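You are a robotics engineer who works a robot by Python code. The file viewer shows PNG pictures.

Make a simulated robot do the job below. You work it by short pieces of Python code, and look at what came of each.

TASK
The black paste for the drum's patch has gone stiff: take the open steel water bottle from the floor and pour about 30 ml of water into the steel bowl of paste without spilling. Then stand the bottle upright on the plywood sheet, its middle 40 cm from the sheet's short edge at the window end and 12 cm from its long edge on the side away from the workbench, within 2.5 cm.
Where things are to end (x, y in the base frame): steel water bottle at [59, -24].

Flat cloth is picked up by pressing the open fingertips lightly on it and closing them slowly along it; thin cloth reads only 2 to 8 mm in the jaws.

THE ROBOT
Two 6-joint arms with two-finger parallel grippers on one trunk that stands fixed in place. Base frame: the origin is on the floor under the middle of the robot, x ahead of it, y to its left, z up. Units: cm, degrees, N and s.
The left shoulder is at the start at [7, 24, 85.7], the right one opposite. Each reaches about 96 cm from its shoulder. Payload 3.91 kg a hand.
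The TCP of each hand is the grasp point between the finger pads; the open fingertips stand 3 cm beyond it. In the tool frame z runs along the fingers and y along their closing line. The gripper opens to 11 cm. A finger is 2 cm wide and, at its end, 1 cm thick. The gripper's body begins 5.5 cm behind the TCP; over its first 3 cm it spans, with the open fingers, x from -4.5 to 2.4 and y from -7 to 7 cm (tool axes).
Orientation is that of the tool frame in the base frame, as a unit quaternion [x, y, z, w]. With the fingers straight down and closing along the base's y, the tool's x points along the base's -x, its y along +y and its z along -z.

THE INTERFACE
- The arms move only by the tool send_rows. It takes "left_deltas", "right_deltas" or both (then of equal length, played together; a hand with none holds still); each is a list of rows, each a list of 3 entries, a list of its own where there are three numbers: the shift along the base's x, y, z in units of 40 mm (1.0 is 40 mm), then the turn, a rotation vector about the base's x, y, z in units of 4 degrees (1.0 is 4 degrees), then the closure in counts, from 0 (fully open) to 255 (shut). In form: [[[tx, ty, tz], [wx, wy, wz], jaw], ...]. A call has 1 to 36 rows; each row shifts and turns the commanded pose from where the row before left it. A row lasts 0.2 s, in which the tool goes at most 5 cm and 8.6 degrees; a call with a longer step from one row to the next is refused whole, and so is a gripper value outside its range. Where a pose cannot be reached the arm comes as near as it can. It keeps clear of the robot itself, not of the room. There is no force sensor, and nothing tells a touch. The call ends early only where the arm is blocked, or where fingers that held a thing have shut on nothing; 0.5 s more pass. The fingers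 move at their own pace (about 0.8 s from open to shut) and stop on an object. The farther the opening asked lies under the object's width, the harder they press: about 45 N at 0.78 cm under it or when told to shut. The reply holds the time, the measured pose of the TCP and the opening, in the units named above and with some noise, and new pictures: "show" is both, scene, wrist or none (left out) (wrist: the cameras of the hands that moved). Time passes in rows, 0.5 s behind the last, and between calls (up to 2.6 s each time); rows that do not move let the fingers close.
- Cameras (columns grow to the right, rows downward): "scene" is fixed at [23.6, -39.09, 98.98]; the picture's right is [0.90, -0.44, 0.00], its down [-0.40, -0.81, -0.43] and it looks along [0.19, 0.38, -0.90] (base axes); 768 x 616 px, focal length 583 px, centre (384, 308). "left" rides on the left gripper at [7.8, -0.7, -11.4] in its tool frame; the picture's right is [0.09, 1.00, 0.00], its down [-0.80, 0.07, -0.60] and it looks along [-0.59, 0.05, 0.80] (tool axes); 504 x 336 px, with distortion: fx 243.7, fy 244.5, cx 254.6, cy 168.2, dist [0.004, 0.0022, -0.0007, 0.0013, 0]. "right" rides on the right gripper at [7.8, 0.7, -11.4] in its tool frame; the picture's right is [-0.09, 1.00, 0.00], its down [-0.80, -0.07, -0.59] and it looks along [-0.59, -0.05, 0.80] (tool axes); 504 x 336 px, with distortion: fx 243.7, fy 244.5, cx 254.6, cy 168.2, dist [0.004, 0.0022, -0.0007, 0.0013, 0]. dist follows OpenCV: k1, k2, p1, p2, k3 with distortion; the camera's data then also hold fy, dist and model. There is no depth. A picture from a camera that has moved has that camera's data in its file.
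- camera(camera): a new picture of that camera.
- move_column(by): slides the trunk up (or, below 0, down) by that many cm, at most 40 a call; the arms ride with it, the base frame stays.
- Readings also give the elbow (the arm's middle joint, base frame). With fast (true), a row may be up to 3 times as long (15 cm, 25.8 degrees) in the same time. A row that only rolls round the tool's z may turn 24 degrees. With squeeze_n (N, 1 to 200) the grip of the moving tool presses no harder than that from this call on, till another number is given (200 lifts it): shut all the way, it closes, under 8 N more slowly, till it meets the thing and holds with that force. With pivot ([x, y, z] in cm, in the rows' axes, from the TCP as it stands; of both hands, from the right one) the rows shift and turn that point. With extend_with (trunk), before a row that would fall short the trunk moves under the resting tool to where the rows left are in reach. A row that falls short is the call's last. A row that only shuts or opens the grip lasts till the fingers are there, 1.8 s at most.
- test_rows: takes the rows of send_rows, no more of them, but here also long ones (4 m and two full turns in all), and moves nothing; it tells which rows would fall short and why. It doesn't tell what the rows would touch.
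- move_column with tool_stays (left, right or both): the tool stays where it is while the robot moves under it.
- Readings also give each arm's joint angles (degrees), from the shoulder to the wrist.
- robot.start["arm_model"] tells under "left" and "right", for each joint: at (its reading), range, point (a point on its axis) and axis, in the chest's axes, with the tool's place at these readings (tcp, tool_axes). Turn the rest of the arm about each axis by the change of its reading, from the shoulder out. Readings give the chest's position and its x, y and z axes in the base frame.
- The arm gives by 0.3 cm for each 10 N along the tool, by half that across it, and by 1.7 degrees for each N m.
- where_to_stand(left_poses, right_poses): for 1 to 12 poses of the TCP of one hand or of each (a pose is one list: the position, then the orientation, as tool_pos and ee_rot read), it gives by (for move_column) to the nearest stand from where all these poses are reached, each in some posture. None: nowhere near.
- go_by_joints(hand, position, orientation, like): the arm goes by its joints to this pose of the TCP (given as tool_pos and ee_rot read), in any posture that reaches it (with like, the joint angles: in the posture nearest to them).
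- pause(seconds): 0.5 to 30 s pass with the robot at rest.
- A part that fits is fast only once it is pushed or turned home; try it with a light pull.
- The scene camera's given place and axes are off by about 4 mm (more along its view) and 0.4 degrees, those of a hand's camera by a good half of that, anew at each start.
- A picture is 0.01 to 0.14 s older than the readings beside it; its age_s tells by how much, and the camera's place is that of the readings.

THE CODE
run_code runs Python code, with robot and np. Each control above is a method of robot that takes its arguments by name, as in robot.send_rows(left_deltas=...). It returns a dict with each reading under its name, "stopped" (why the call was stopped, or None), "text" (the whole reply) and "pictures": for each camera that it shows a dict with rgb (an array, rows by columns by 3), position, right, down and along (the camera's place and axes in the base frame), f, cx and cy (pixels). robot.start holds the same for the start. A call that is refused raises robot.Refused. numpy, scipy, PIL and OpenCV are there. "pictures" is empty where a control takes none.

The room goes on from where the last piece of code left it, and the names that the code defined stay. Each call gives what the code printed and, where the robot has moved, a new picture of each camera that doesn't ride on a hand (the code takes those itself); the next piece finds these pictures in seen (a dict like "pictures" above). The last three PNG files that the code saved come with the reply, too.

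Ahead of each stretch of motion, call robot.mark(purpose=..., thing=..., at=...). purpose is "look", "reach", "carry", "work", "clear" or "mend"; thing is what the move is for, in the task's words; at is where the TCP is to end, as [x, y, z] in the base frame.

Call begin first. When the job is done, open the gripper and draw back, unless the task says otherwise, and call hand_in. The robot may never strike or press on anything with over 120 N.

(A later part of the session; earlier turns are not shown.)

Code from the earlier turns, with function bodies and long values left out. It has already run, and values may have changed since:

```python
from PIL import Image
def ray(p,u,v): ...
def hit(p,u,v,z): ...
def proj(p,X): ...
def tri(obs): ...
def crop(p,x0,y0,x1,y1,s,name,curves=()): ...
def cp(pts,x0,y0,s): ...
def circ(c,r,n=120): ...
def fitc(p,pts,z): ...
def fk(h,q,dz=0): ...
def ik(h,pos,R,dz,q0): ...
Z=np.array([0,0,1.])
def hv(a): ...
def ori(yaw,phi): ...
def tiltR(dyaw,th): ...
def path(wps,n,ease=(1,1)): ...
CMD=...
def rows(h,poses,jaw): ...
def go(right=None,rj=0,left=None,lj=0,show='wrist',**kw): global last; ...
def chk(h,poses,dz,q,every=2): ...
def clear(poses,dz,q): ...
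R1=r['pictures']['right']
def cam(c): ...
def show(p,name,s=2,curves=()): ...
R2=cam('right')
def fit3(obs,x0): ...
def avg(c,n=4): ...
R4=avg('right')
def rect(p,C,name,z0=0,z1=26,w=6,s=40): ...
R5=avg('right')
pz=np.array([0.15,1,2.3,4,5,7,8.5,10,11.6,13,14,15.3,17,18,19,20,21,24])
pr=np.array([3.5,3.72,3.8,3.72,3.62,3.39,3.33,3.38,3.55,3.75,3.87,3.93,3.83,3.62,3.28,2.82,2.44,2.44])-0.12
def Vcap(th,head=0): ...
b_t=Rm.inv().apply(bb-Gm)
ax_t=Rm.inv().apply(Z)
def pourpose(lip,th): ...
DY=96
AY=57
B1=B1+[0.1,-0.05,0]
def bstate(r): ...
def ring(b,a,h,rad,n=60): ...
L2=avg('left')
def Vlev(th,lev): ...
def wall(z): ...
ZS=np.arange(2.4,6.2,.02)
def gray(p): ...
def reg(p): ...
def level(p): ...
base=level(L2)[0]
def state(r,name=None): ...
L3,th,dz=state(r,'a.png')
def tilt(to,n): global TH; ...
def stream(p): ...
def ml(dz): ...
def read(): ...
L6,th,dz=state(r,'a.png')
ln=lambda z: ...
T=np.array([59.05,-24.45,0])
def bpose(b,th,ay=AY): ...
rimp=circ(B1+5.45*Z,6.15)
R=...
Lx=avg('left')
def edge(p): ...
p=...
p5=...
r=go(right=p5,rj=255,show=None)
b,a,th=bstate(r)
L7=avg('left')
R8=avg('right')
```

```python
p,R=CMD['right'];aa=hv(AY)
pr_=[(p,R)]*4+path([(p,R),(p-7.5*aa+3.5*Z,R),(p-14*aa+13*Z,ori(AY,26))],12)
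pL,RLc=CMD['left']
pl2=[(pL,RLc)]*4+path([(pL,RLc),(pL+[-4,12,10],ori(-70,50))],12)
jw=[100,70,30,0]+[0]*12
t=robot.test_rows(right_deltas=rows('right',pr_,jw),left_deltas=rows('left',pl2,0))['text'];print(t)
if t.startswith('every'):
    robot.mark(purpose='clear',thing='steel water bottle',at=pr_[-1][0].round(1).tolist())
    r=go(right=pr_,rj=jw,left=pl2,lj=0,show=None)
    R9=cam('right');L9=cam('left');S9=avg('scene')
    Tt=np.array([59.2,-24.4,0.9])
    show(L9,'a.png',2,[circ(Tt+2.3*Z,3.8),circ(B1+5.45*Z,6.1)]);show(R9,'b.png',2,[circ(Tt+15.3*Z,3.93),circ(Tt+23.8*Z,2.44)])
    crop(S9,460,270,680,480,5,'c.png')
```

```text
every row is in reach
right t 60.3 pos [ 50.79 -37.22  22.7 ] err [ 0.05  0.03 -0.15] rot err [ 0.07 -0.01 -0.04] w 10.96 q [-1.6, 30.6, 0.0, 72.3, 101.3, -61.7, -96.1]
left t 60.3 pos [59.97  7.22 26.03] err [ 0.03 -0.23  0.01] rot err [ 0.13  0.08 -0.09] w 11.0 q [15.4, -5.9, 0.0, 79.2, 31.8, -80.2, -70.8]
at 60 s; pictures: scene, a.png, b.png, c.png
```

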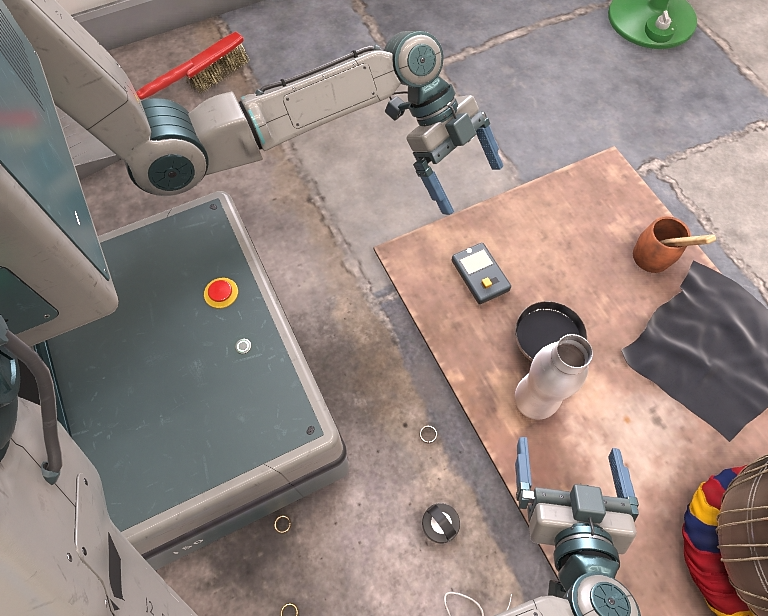

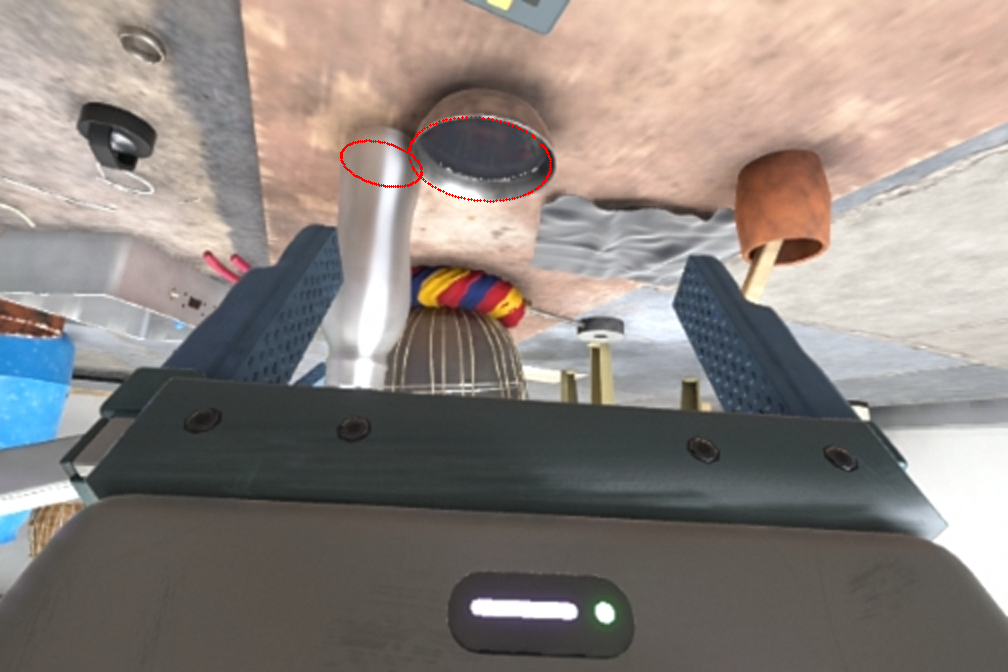

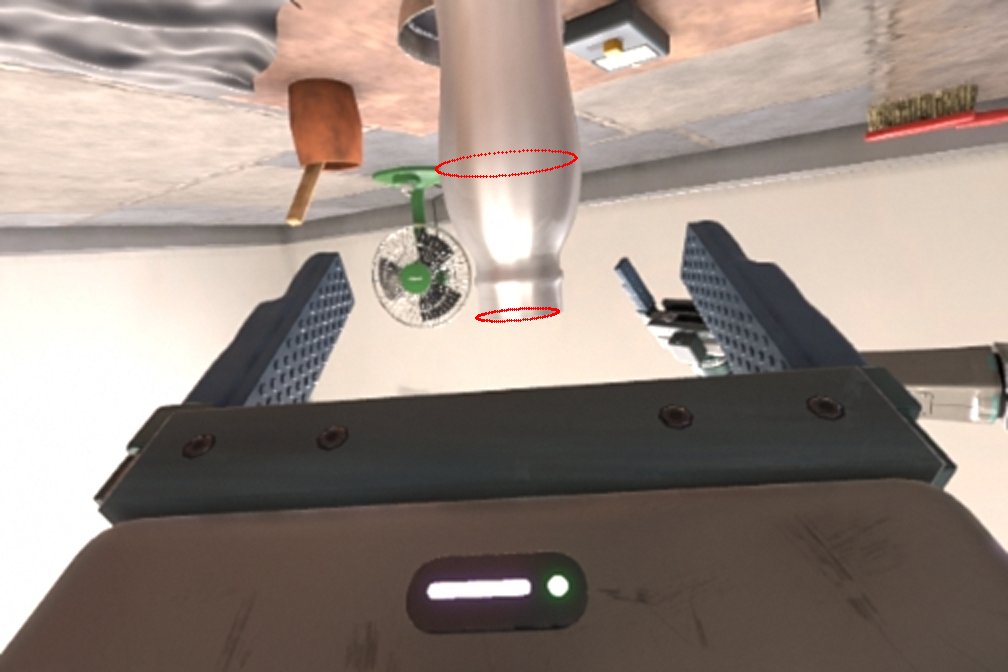

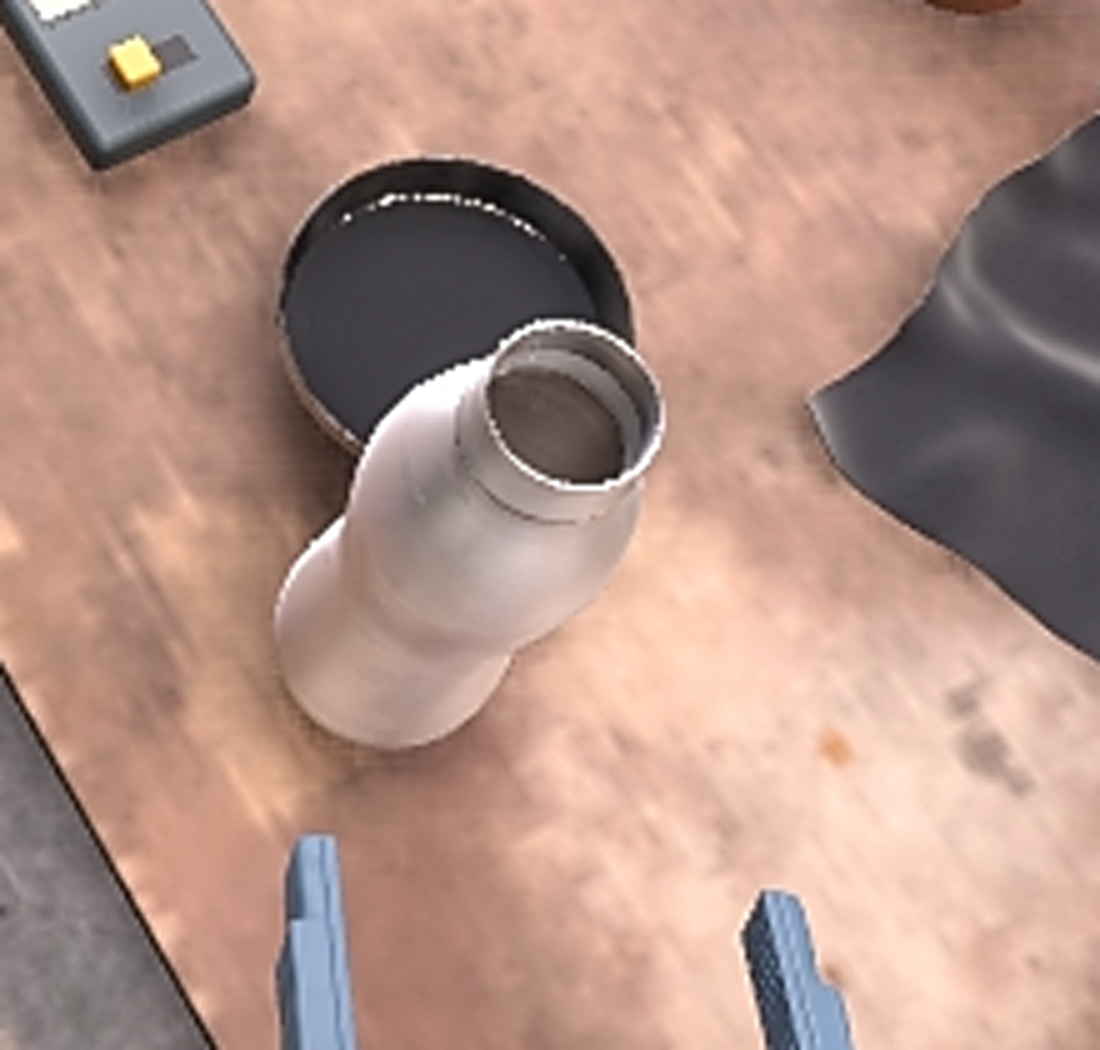

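Request:
hand_in()

```text
Handed in.
```

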